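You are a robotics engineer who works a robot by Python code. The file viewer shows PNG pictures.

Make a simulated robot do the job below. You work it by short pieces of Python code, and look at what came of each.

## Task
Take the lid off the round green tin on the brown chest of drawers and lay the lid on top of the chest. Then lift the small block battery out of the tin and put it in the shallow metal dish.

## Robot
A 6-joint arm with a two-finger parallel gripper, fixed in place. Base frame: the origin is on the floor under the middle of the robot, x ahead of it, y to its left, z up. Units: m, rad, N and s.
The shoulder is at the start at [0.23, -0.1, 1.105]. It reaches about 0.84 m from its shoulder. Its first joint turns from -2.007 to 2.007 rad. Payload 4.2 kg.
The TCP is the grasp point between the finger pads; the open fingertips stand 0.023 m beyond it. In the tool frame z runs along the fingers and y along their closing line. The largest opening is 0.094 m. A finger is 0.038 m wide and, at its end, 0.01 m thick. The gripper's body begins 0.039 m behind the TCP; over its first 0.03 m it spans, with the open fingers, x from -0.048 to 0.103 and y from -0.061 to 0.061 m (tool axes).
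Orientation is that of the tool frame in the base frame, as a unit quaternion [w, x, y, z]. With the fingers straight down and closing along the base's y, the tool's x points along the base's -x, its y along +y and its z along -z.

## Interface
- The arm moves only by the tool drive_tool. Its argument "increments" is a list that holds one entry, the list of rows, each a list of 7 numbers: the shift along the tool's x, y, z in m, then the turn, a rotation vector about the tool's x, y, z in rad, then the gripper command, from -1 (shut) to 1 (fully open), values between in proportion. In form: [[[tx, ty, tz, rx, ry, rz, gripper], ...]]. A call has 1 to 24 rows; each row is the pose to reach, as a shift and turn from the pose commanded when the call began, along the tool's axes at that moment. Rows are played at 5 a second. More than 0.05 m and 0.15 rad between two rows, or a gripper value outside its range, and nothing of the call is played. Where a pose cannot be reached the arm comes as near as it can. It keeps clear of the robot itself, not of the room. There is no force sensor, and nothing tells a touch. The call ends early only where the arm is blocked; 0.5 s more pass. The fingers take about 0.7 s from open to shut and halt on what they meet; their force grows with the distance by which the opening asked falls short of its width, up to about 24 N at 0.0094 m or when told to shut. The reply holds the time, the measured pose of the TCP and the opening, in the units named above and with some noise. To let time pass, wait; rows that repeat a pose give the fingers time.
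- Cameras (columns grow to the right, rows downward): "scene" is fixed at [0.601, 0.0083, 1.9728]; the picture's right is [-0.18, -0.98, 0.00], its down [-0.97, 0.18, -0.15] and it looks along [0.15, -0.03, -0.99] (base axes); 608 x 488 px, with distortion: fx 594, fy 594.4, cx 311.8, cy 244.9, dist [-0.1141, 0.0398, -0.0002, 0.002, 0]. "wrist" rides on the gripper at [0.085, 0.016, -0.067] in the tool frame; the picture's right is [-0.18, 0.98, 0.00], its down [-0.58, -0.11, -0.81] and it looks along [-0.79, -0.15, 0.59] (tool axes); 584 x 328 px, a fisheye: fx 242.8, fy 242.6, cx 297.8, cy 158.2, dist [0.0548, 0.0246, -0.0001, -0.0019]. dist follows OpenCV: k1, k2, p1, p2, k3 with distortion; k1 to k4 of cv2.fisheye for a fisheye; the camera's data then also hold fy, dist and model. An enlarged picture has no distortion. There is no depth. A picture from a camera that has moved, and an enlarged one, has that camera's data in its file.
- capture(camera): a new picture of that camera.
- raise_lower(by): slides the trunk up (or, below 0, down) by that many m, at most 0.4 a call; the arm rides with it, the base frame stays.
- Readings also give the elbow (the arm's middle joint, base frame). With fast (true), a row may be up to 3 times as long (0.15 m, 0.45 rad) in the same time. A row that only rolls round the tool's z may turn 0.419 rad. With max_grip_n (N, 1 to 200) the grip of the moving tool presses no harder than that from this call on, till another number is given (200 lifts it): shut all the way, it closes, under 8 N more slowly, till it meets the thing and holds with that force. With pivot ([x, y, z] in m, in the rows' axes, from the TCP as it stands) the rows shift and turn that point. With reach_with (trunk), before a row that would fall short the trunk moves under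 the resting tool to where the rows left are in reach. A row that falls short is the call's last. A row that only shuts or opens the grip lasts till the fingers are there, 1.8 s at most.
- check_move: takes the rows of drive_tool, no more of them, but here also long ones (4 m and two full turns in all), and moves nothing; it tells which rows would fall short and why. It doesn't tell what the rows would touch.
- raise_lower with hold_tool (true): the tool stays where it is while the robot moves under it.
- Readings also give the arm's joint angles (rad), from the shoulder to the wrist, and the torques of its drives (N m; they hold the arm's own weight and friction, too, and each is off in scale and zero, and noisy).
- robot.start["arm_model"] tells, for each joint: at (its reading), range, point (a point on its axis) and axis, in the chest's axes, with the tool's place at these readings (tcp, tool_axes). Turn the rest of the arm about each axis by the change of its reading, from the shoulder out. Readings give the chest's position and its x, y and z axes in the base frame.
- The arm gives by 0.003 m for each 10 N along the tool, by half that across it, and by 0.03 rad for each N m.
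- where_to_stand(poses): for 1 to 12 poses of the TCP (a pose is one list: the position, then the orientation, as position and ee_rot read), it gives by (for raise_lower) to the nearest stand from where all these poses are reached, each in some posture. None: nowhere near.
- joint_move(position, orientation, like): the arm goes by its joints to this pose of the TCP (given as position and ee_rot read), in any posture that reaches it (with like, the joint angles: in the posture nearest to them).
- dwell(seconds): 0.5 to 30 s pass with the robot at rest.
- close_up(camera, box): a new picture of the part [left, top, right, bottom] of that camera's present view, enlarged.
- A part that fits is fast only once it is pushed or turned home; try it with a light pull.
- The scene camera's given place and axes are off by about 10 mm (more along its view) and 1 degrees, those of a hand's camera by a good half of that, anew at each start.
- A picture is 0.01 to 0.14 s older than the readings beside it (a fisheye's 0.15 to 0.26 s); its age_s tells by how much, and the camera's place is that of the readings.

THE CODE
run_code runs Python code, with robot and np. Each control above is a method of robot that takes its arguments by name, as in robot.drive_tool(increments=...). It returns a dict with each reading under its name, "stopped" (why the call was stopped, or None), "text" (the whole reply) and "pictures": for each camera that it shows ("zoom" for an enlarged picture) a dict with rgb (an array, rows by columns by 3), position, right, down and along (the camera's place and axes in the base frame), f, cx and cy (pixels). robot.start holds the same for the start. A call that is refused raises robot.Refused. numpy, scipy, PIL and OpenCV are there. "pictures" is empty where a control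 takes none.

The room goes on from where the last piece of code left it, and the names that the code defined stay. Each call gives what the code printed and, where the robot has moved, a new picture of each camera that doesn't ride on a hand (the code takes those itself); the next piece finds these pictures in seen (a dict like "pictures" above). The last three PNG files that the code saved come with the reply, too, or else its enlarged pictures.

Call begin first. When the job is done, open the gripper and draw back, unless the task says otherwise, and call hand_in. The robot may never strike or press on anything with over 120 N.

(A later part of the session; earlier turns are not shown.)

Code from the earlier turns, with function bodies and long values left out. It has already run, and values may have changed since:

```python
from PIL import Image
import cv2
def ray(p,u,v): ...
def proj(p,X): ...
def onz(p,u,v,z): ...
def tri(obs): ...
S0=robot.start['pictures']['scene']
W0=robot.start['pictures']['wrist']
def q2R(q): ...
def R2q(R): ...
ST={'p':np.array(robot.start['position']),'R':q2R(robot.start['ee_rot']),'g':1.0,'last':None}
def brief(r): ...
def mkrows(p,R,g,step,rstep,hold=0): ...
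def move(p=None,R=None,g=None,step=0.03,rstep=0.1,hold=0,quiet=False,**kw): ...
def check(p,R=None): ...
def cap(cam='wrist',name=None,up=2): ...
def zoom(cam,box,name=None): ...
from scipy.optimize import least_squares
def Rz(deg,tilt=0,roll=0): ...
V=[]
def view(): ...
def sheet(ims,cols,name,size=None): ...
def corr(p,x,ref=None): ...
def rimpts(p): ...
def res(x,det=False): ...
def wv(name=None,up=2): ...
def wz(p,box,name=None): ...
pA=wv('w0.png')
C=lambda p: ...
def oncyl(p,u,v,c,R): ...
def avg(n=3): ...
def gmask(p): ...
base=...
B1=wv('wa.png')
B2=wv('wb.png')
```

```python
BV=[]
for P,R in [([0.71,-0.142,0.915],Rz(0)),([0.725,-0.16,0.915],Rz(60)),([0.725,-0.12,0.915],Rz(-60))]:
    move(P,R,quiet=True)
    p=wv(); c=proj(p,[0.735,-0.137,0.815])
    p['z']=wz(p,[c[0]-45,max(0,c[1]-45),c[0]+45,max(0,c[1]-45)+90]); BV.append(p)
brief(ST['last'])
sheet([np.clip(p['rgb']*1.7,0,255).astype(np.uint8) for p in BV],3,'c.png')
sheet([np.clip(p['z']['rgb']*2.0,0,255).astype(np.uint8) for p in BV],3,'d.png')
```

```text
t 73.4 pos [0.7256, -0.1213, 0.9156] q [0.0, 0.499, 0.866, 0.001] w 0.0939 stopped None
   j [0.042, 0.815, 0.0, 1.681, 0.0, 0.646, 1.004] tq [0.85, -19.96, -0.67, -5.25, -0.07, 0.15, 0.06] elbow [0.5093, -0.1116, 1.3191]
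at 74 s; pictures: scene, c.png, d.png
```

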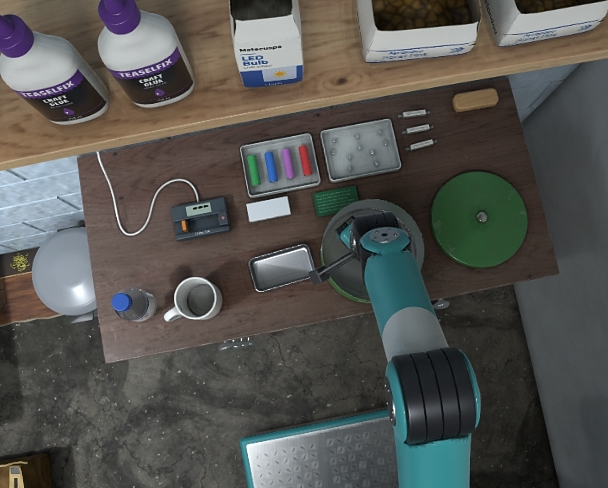

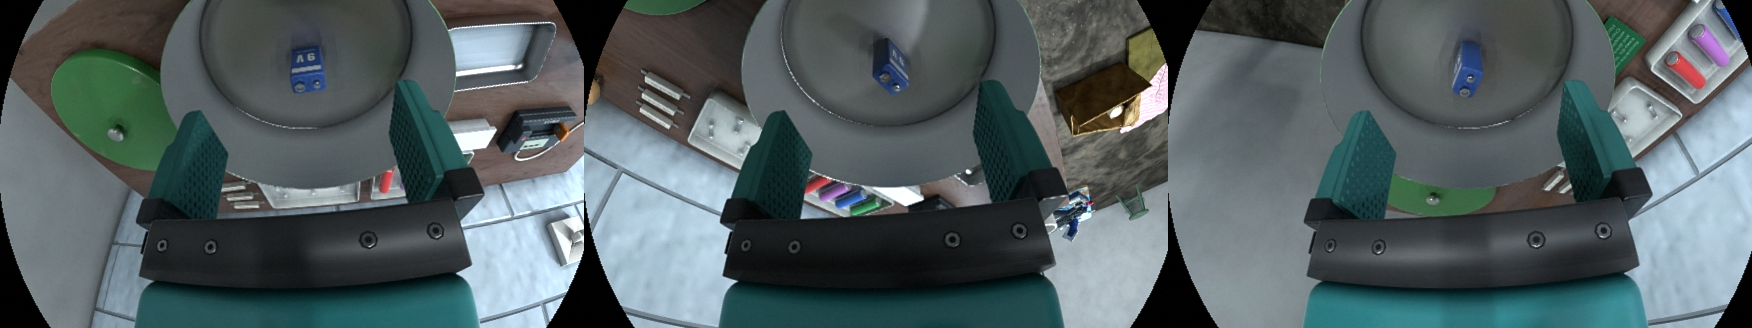

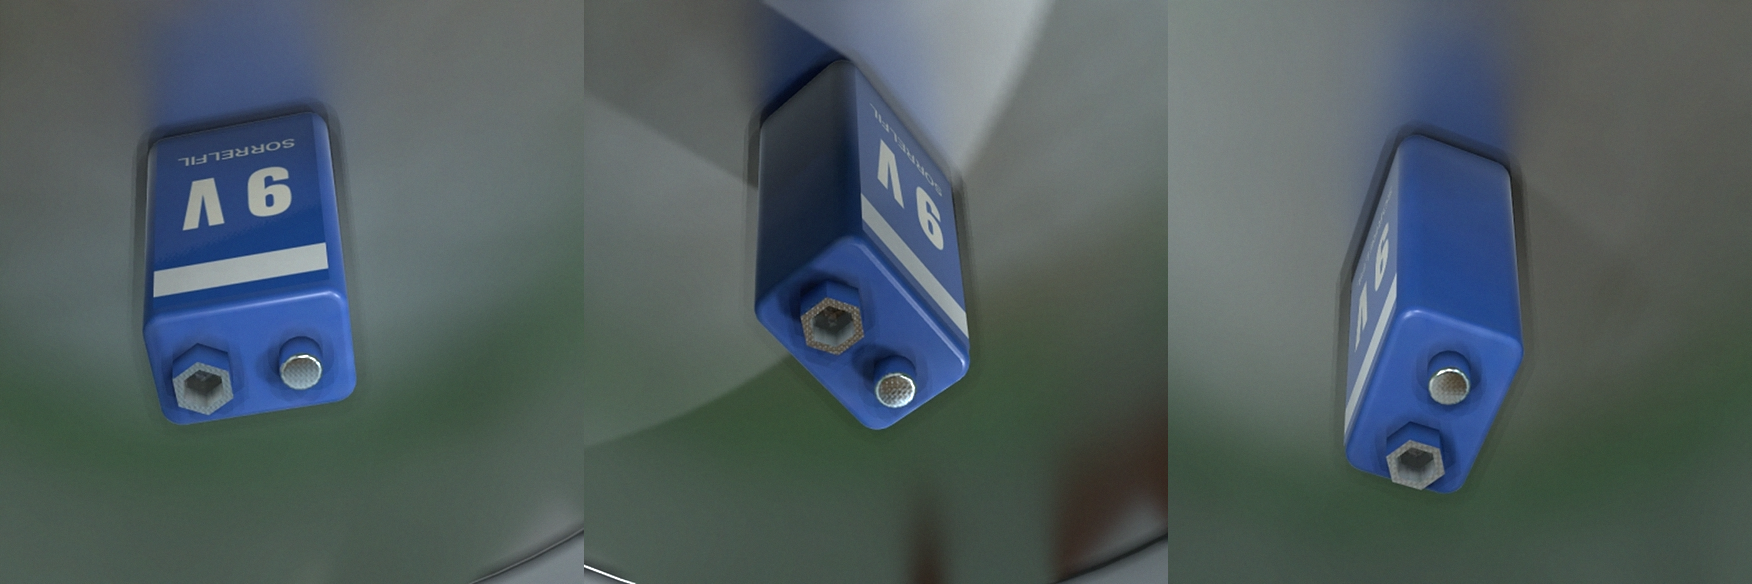

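```python
z0,z1,z2=[p['z'] for p in BV]
T1=tri([(z0,203,387),(z1,832-584,326),(z2,1416-1168,464)]); T2=tri([(z0,301,371),(z1,895-584,390),(z2,1449-1168,386)])
print(T1,T2)
zt=T1[0][2]-0.0033
for u,v in [(147,320),(343,289),(358,399),(166,428)]: print(onz(z0,u,v,zt).round(4))
for u,v in [(858-584,232),(972-584,357),(877-584,435),(752-584,311)]: print(onz(z1,u,v,zt).round(4))
print('bottom',onz(z0,150,140,.781).round(4),onz(z0,325,110,.781).round(4))
# rim of the tin
pts=[(BV[0],[(161,65),(175,17),(300,188),(360,179),(455,65),(440,15),(240,173)]),(BV[1],[(742-584,70),(760-584,13),(890-584,186),(950-584,175),(1038-584,60),(1025-584,15)]),(BV[2],[(1322-1168,65),(1340-1168,10),(1470-1168,187),(1530-1168,176),(1615-1168,65),(1603-1168,20)]),
(B2,[(330/2,10/2),(400/2,165/2),(600/2,241/2),(760/2,190/2),(859/2,30/2)]),(B1,[(951/2,60/2),(1050/2,184/2),(1150/2,135/2)])]
def res(x):
    return [np.hypot(*(onz(p,u,v,x[2])[:2]-x[:2]))-x[3] for p,L in pts for u,v in L]
f=least_squares(res,[.732,-.142,.868,.098]); print(f.x.round(4),np.round(f.fun,4))
```

```text
(array([ 0.7323, -0.1488,  0.8324]), [0.0011, 0.0005, 0.0008]) (array([ 0.7323, -0.136 ,  0.8322]), [0.0011, 0.0004, 0.0008])
[ 0.7221 -0.154   0.8291]
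[ 0.7224 -0.1293  0.8291]
[ 0.7391 -0.129   0.8291]
[ 0.739  -0.155   0.8291]
[ 0.7236 -0.1546  0.8291]
[ 0.7234 -0.1313  0.8291]
[ 0.7405 -0.1295  0.8291]
[ 0.7404 -0.1549  0.8291]
bottom [ 0.7242 -0.1547  0.781 ] [ 0.7246 -0.1288  0.781 ]
[ 0.7325 -0.1429  0.8613  0.0986] [ 0.0003  0.0014  0.0001 -0.0011  0.0002  0.0003 -0.005  -0.0001 -0.0017
  0.0032  0.0024 -0.0007 -0.0014 -0.0006 -0.0001  0.0024  0.0023  0.001
  0.0008  0.0007  0.0026  0.0019  0.0017 -0.0001 -0.0018  0.0011 -0.01  ]
at 74 s; pictures: none, as the robot has not moved
```

```python
move([0.725,-0.12,0.95],Rz(0),quiet=True)
move([0.70,0.035,0.95],quiet=True)
D1=wv('wc.png')
move([0.72,0.035,0.905],quiet=True)
D2=wv('wd.png')
move([0.72,0.035,0.94],quiet=True)
move([0.732,-0.1423,0.94],g=0.1,quiet=True)
move([0.732,-0.1423,0.88],step=0.015,hold=1)
G1=wv('we.png')
```

```text
t 83.8 pos [0.7312, -0.1443, 0.8787] q [0.0, 0.001, 1.0, 0.002] w 0.0523 stopped None
   j [0.087, 0.909, 0.0, 1.634, -0.003, 0.599, -0.082] tq [0.86, -20.91, -0.69, -5.08, 0.03, 0.04, 0.04] elbow [0.5255, -0.1254, 1.2914]
at 84 s; pictures: scene, wc.png, wd.png, we.png
```

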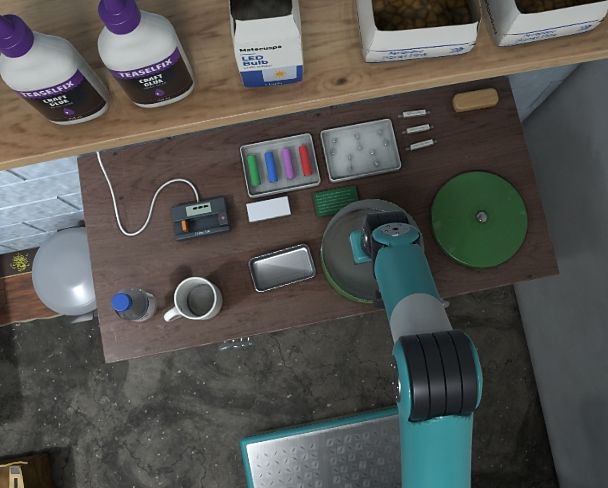

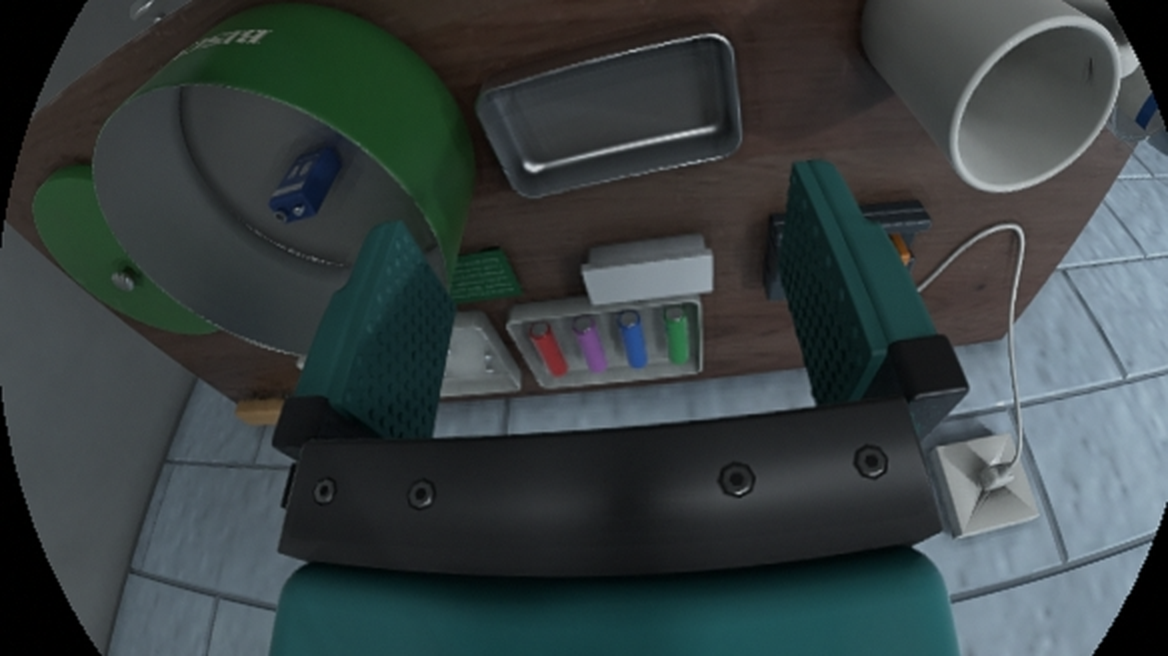

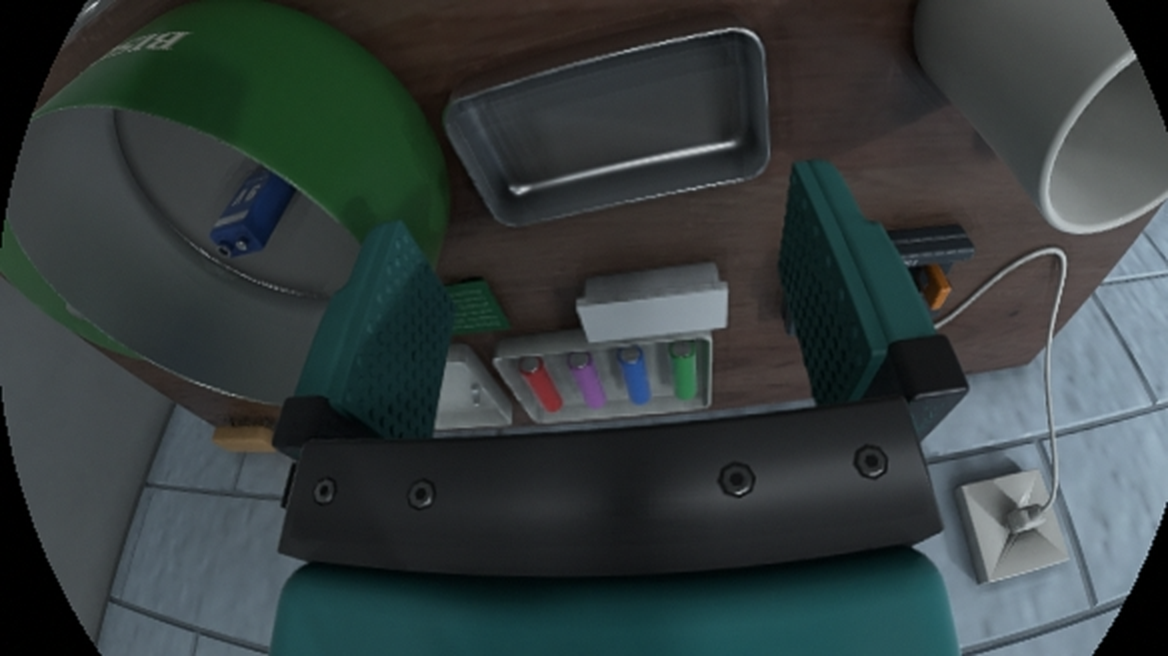

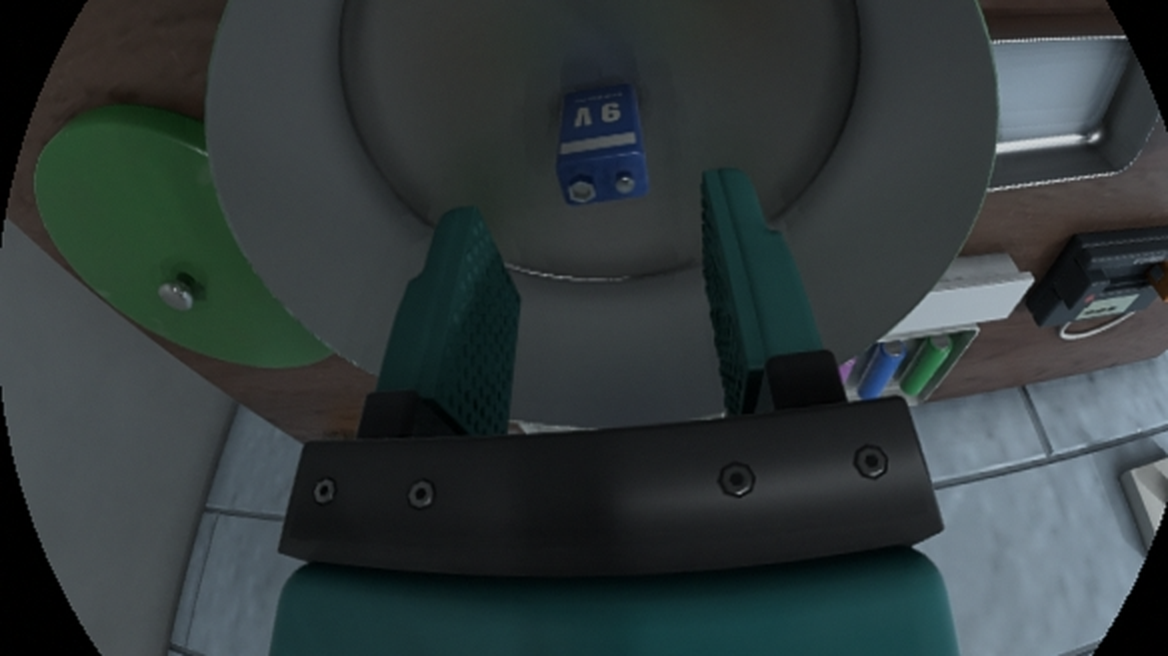

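```python
cs=[((482,92),(449,104)),((727,37),(757,33)),((737,150),(763,171)),((524,195),(505,222))]
for a,b in cs:
    print(tri([(D1,a[0]/2,a[1]/2),(D2,b[0]/2,b[1]/2)]),onz(D1,a[0]/2,a[1]/2,.80).round(4),onz(D2,b[0]/2,b[1]/2,.80).round(4))
print(onz(G1,581/2,191/2,.8323).round(4),onz(G1,625/2,183/2,.8323).round(4))
for zt in (0.855,0.845,0.840,0.836):
    move([0.732,-0.1423,zt],step=0.006,quiet=True)
    P,T=avg(1); print(zt,P,T)
    if P[2]-zt>0.002: print('touch?'); break
G2=wv('wf.png')
z=wz(G2,[230,70,380,190],'zf.png')
print(proj(G2,P+[0,0,-0.007])*2)
```

```text
(array([ 0.702 , -0.0179,  0.819 ]), [0.0004, 0.0004]) [ 0.7101 -0.0243  0.8   ] [ 0.7112 -0.026   0.8   ]
(array([0.7032, 0.093 , 0.8012]), [0.0002, 0.0002]) [0.7034 0.0933 0.8   ] [0.7039 0.0934 0.8   ]
(array([0.7647, 0.0964, 0.8047]), [0.0002, 0.0002]) [0.7679 0.0976 0.8   ] [0.7686 0.0977 0.8   ]
(array([ 0.7707, -0.0203,  0.8086]), [0.0005, 0.0005]) [ 0.7777 -0.0229  0.8   ] [ 0.7774 -0.0242  0.8   ]
[ 0.7324 -0.1495  0.8323] [ 0.7319 -0.1364  0.8323]
0.855 [ 0.7323 -0.1426  0.8548] [ 5.100e-01 -2.119e+01 -6.400e-01 -4.750e+00  2.000e-02  1.400e-01
  8.000e-02]
0.845 [ 0.7335 -0.1429  0.8441] [ 3.900e-01 -2.134e+01 -6.300e-01 -4.420e+00  1.000e-02  1.000e-01
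  8.000e-02]
0.84 [ 0.7324 -0.1427  0.8394] [ 4.400e-01 -2.145e+01 -6.800e-01 -4.420e+00  1.000e-02  1.200e-01
  1.000e-01]
0.836 [ 0.7316 -0.144   0.8351] [  0.43 -21.47  -0.66  -4.37   0.     0.12   0.08]
[603.03790848 294.65855344]
at 90 s; pictures: scene, wf.png, zf.png
```

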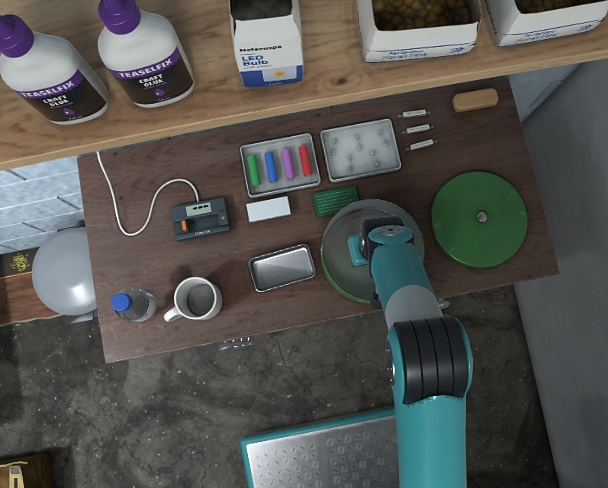

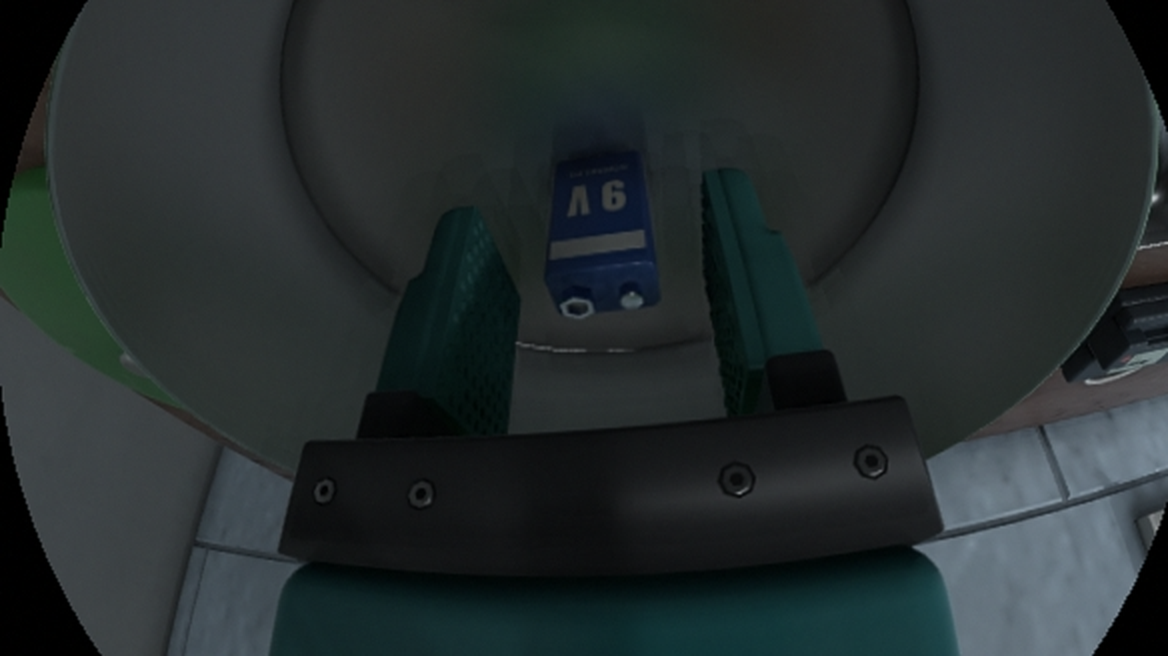

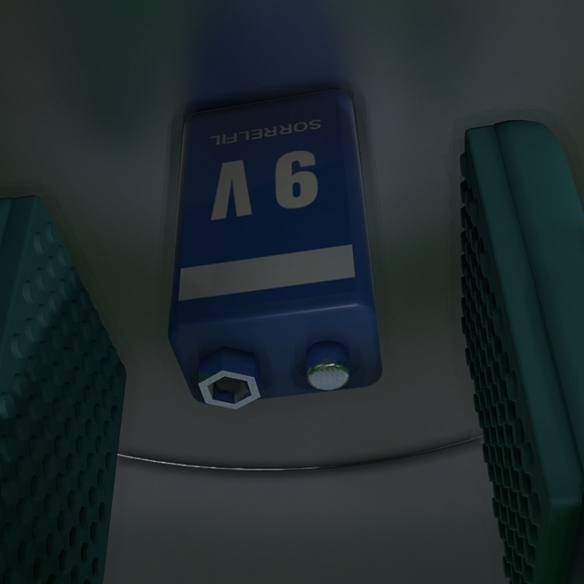

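```python
move(g=-0.32,hold=2,quiet=True)
r=move(g=-1,hold=3,max_grip_n=15)
GZ=r['position'][2]
G3=wv('wg.png')
move([0.732,-0.1423,0.85],step=0.005,quiet=True)
move([0.732,-0.1423,0.955],step=0.015,hold=1)
G4=wv('wh.png')
```

```text
t 92.5 pos [0.7317, -0.1441, 0.8356] q [0.0, 0.001, 1.0, 0.002] w 0.0258 stopped None
   j [0.087, 1.005, 0.0, 1.604, -0.003, 0.532, -0.082] tq [0.48, -21.43, -0.67, -4.58, 0.01, 0.1, 0.08] elbow [0.5455, -0.1242, 1.2616]
t 95.9 pos [0.7328, -0.1434, 0.9539] q [0.0, 0.001, 1.0, 0.002] w 0.0258 stopped None
   j [0.087, 0.757, 0.0, 1.635, -0.003, 0.749, -0.08] tq [0.55, -19.86, -0.6, -6.0, 0.01, 0.21, 0.08] elbow [0.4961, -0.1238, 1.3345]
at 97 s; pictures: scene, wg.png, wh.png
```

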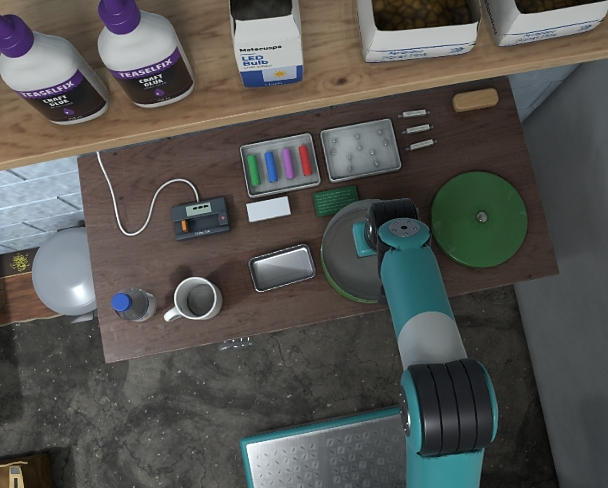

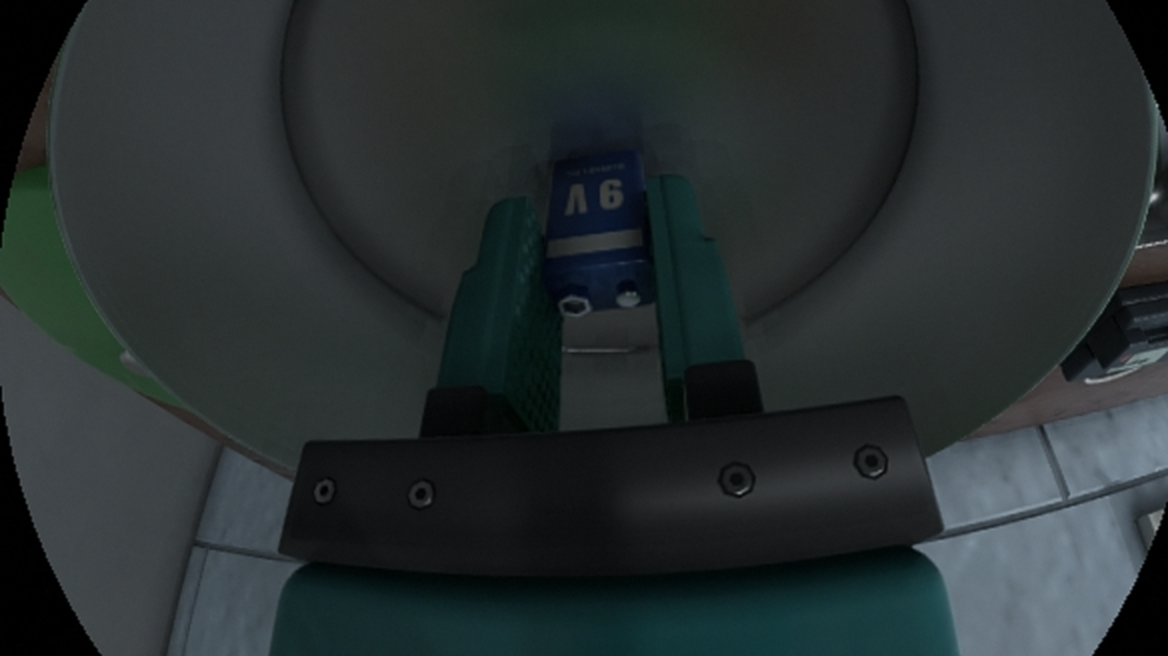

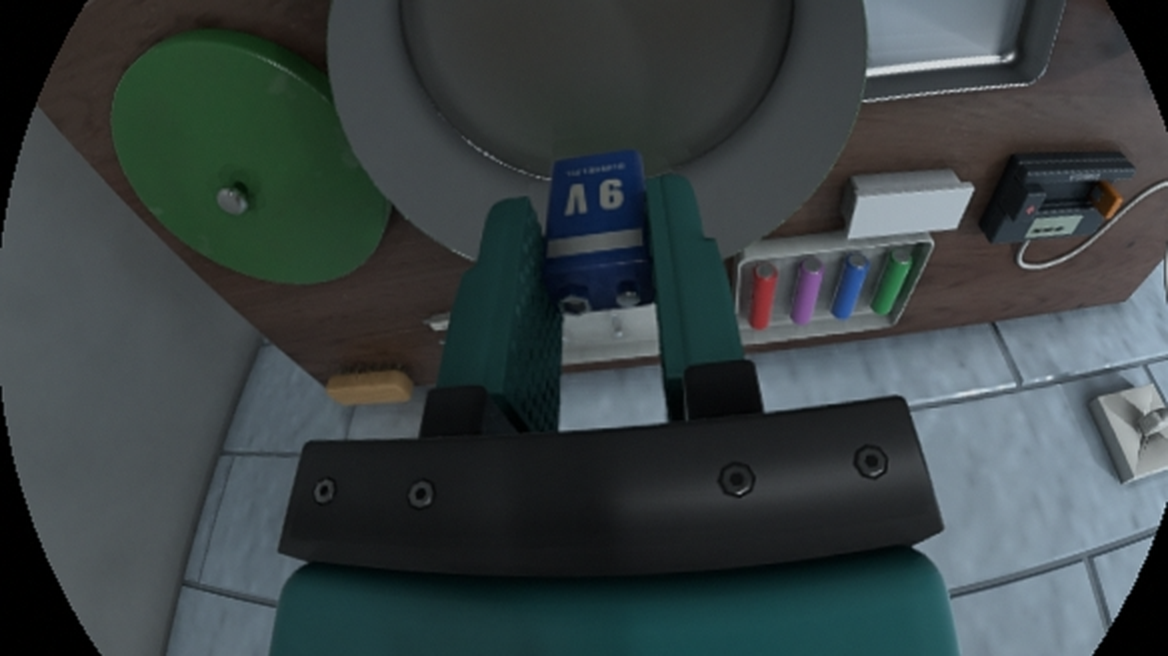

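```python
move([0.738,0.037,0.955],step=0.02,quiet=True)
move([0.738,0.037,0.852],step=0.012,hold=1)
H1=wv('wi.png')
```

```text
t 100.9 pos [0.7385, 0.0364, 0.8517] q [0.0, 0.001, 1.0, 0.002] w 0.0258 stopped None
   j [-0.26, 1.012, 0.0, 1.51, -0.003, 0.62, 0.265] tq [0.36, -22.35, -0.72, -4.95, 0.01, 0.01, 0.08] elbow [0.5354, -0.0207, 1.2614]
at 102 s; pictures: scene, wi.png
```

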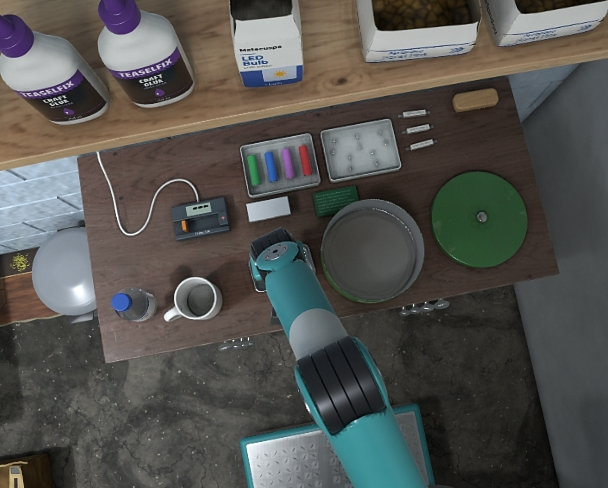

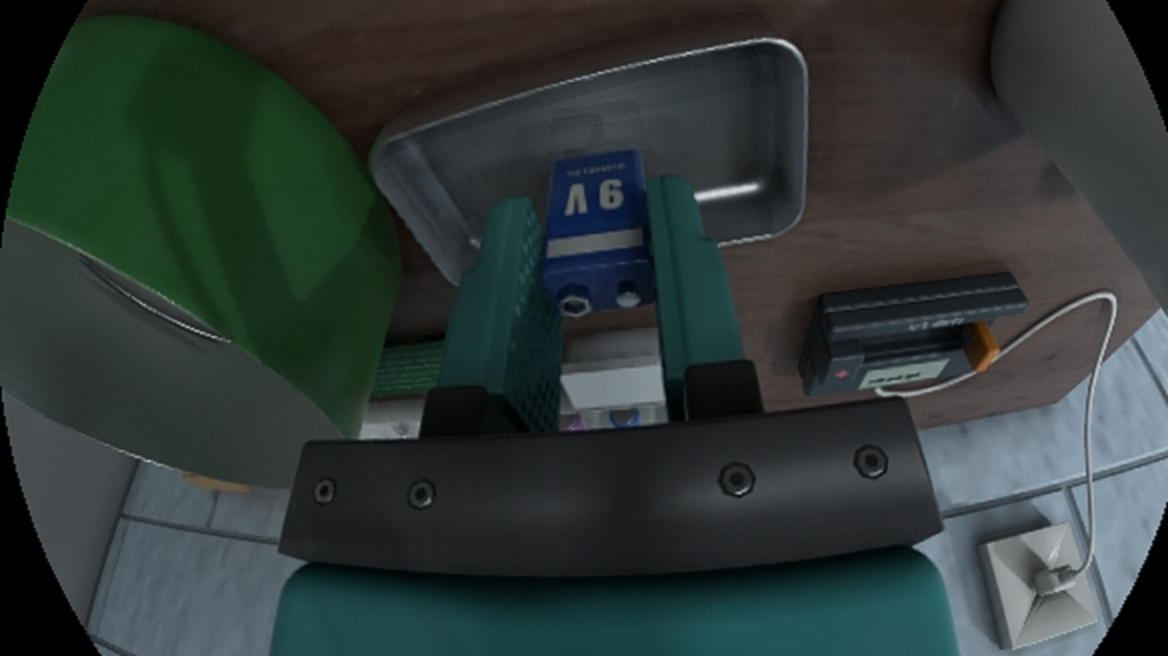

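```python
np.set_printoptions(suppress=True)
base=None
for zt in (0.843,0.840,0.838,0.8365,0.835,0.8335,0.832,0.8305):
    move([0.738,0.037,zt],step=0.003,quiet=True)
    P,T=avg(2)
    print(zt,P.round(4),T.round(2))
    if base is None: base=T
    if T[1]-base[1]>1.0 or P[2]-zt>0.0018: print('touch'); break
H2=wv('wj.png')
```

```text
0.843 [0.7388 0.0356 0.843 ] [  0.52 -22.22  -0.62  -4.98   0.01   0.1    0.08]
0.84 [0.7384 0.0356 0.8404] [  0.44 -22.24  -0.67  -4.99   0.     0.11   0.06]
0.838 [0.7392 0.0363 0.839 ] [  0.55 -22.13  -0.66  -4.93   0.02   0.12   0.08]
0.8365 [0.7389 0.0346 0.8363] [  0.49 -22.11  -0.66  -4.99   0.02   0.12   0.08]
0.835 [0.7381 0.0356 0.8354] [  0.6  -21.3   -0.72  -4.5    0.02   0.09   0.08]
0.8335 [0.7381 0.0352 0.8353] [  1.33 -19.55  -0.64  -3.8    0.34   0.1    0.07]
touch
at 111 s; pictures: scene, wj.png
```

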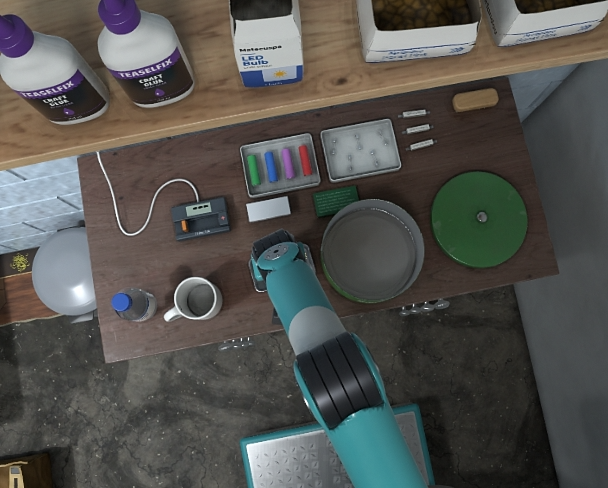

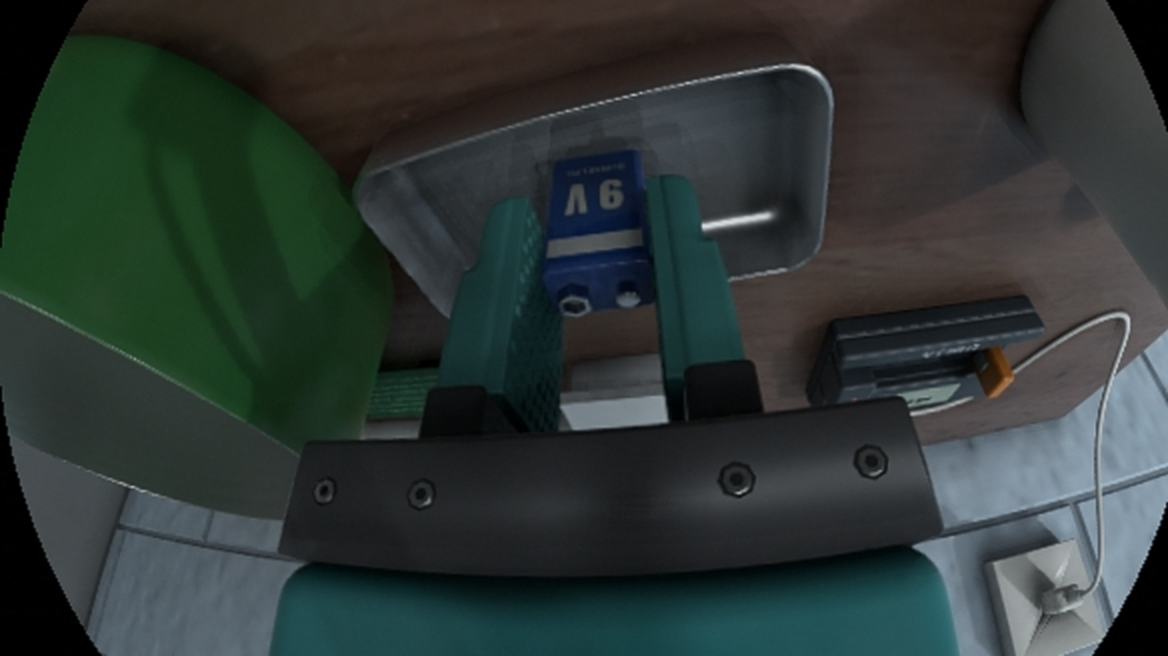

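```python
move([0.738,0.037,0.8348],quiet=True)
move(g=-0.35,hold=3,quiet=True)
move(g=0.15,hold=3)
H3=wv('wk.png')
move([0.738,0.037,0.87],step=0.008,quiet=True)
move([0.738,0.037,0.93],step=0.02)
H4=wv('wl.png')
```

```text
t 114.1 pos [0.7387, 0.0356, 0.8342] q [0.0, 0.001, 1.0, 0.002] w 0.0539 stopped None
   j [-0.258, 1.049, 0.0, 1.496, -0.003, 0.597, 0.264] tq [0.42, -21.96, -0.7, -4.87, 0.01, 0.11, 0.09] elbow [0.5414, -0.0172, 1.2501]
t 117.2 pos [0.7384, 0.0344, 0.9302] q [0.001, 0.001, 1.0, 0.002] w 0.0539 stopped None
   j [-0.258, 0.85, 0.0, 1.538, -0.003, 0.752, 0.264] tq [0.13, -20.61, -0.62, -5.79, 0.04, 0.21, 0.1] elbow [0.5046, -0.0284, 1.3078]
at 118 s; pictures: scene, wk.png, wl.png
```

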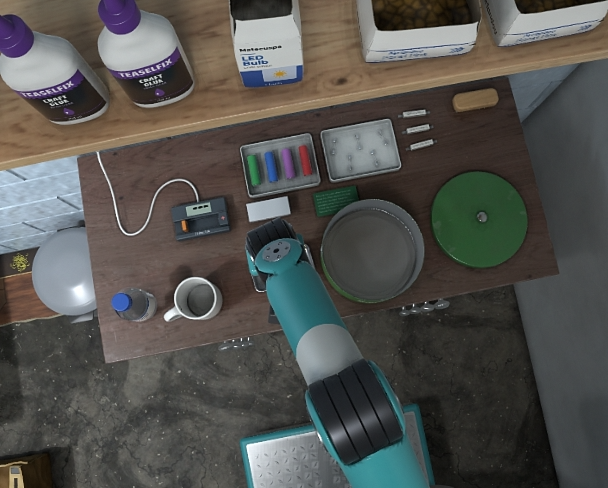

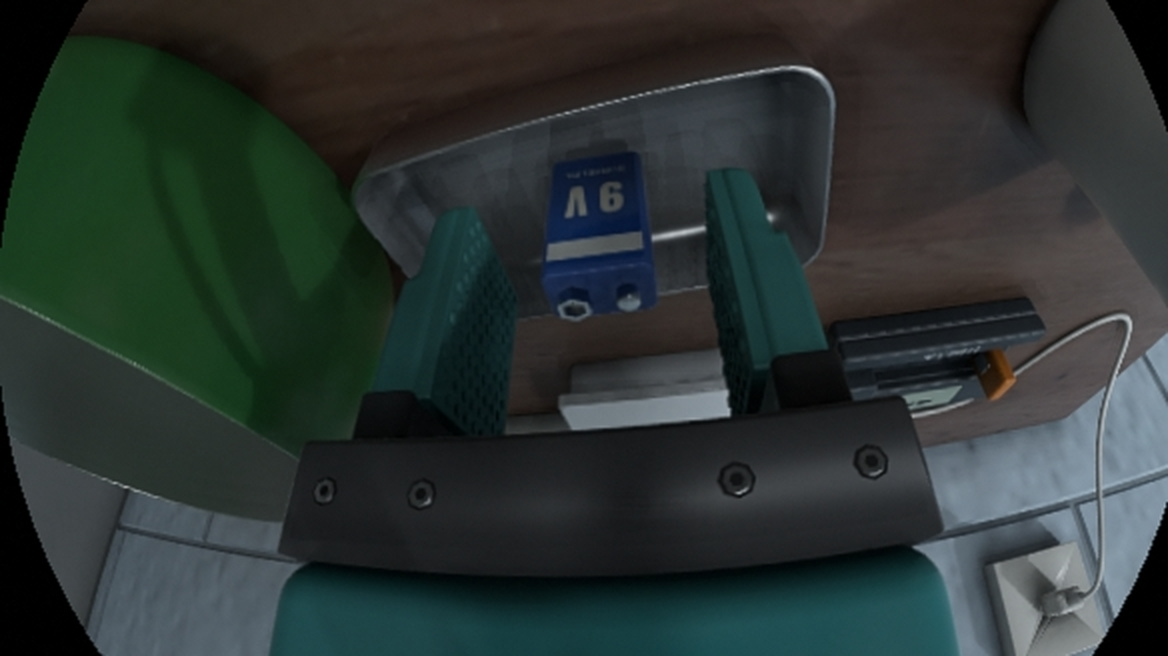

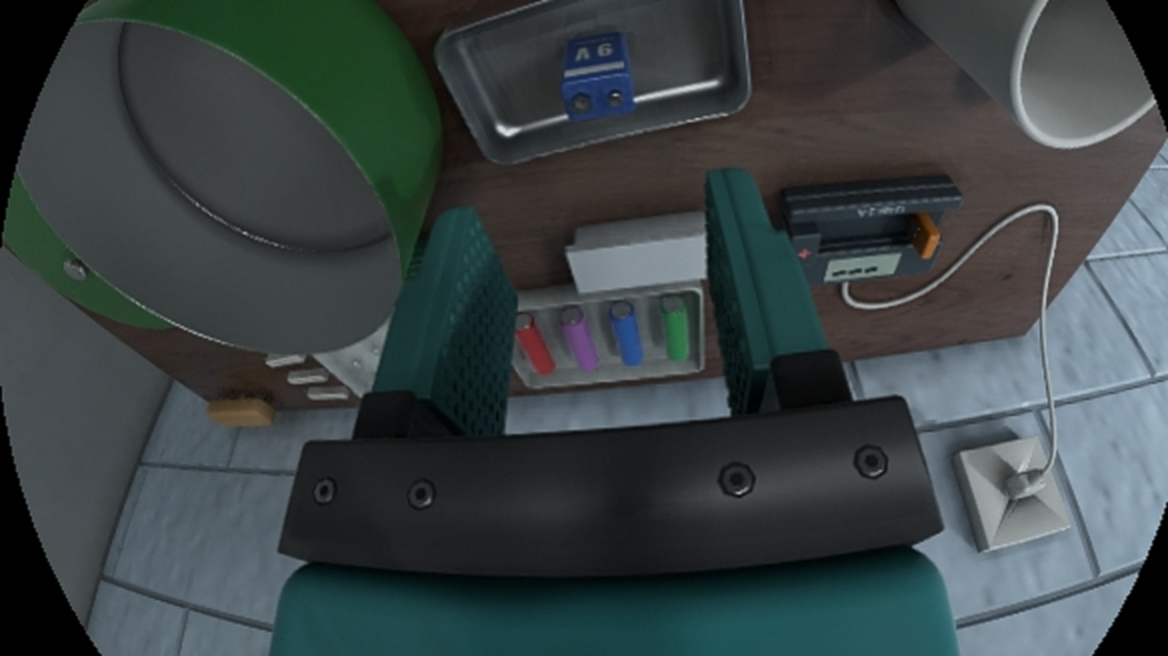

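```python
move([0.70,0.02,1.02],g=1,quiet=True)
move([0.56,-0.20,1.08],quiet=True)
move([0.4761,-0.3692,1.1208])
robot.dwell(seconds=3)
SF=cap('scene')
d=np.abs(cv2.GaussianBlur(SF['rgb'].astype(np.float32),(0,0),1)-cv2.GaussianBlur(S0['rgb'].astype(np.float32),(0,0),1)).max(2)
Image.fromarray(np.clip(d*5,0,255).astype(np.uint8)).save('diff.png')
zoom('scene',[235,150,565,320],'final.png');
```

```text
t 123.2 pos [0.4768, -0.3702, 1.1217] q [0.001, 0.0, 1.0, 0.003] w 0.0936 stopped None
   j [0.836, 0.155, 0.0, 2.018, -0.007, 0.97, -0.829] tq [0.06, -12.48, -0.6, -6.27, 0.08, 0.03, 0.11] elbow [0.2888, -0.1664, 1.4446]
at 126 s; pictures: scene, diff.png, final.png
```

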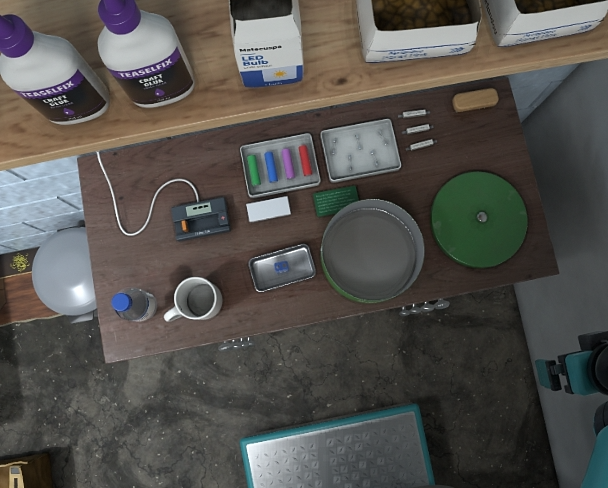

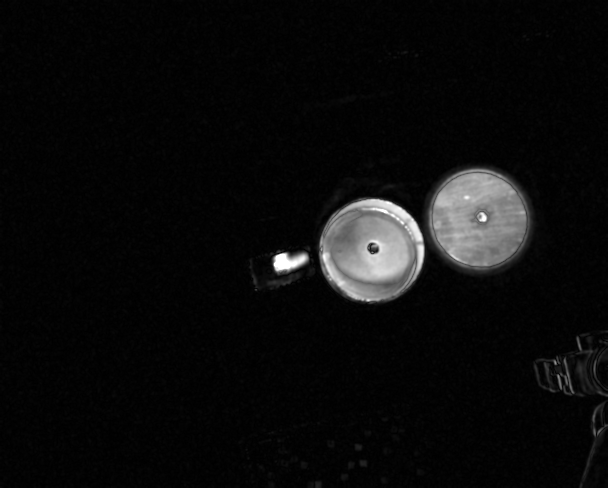

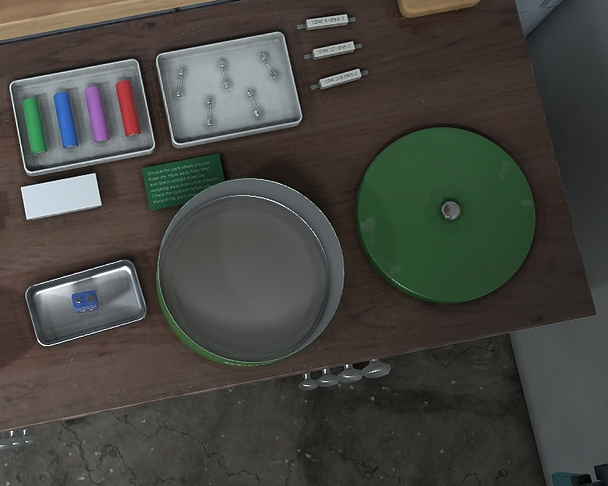

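Request:
hand_in()

```text
Handed in.
```

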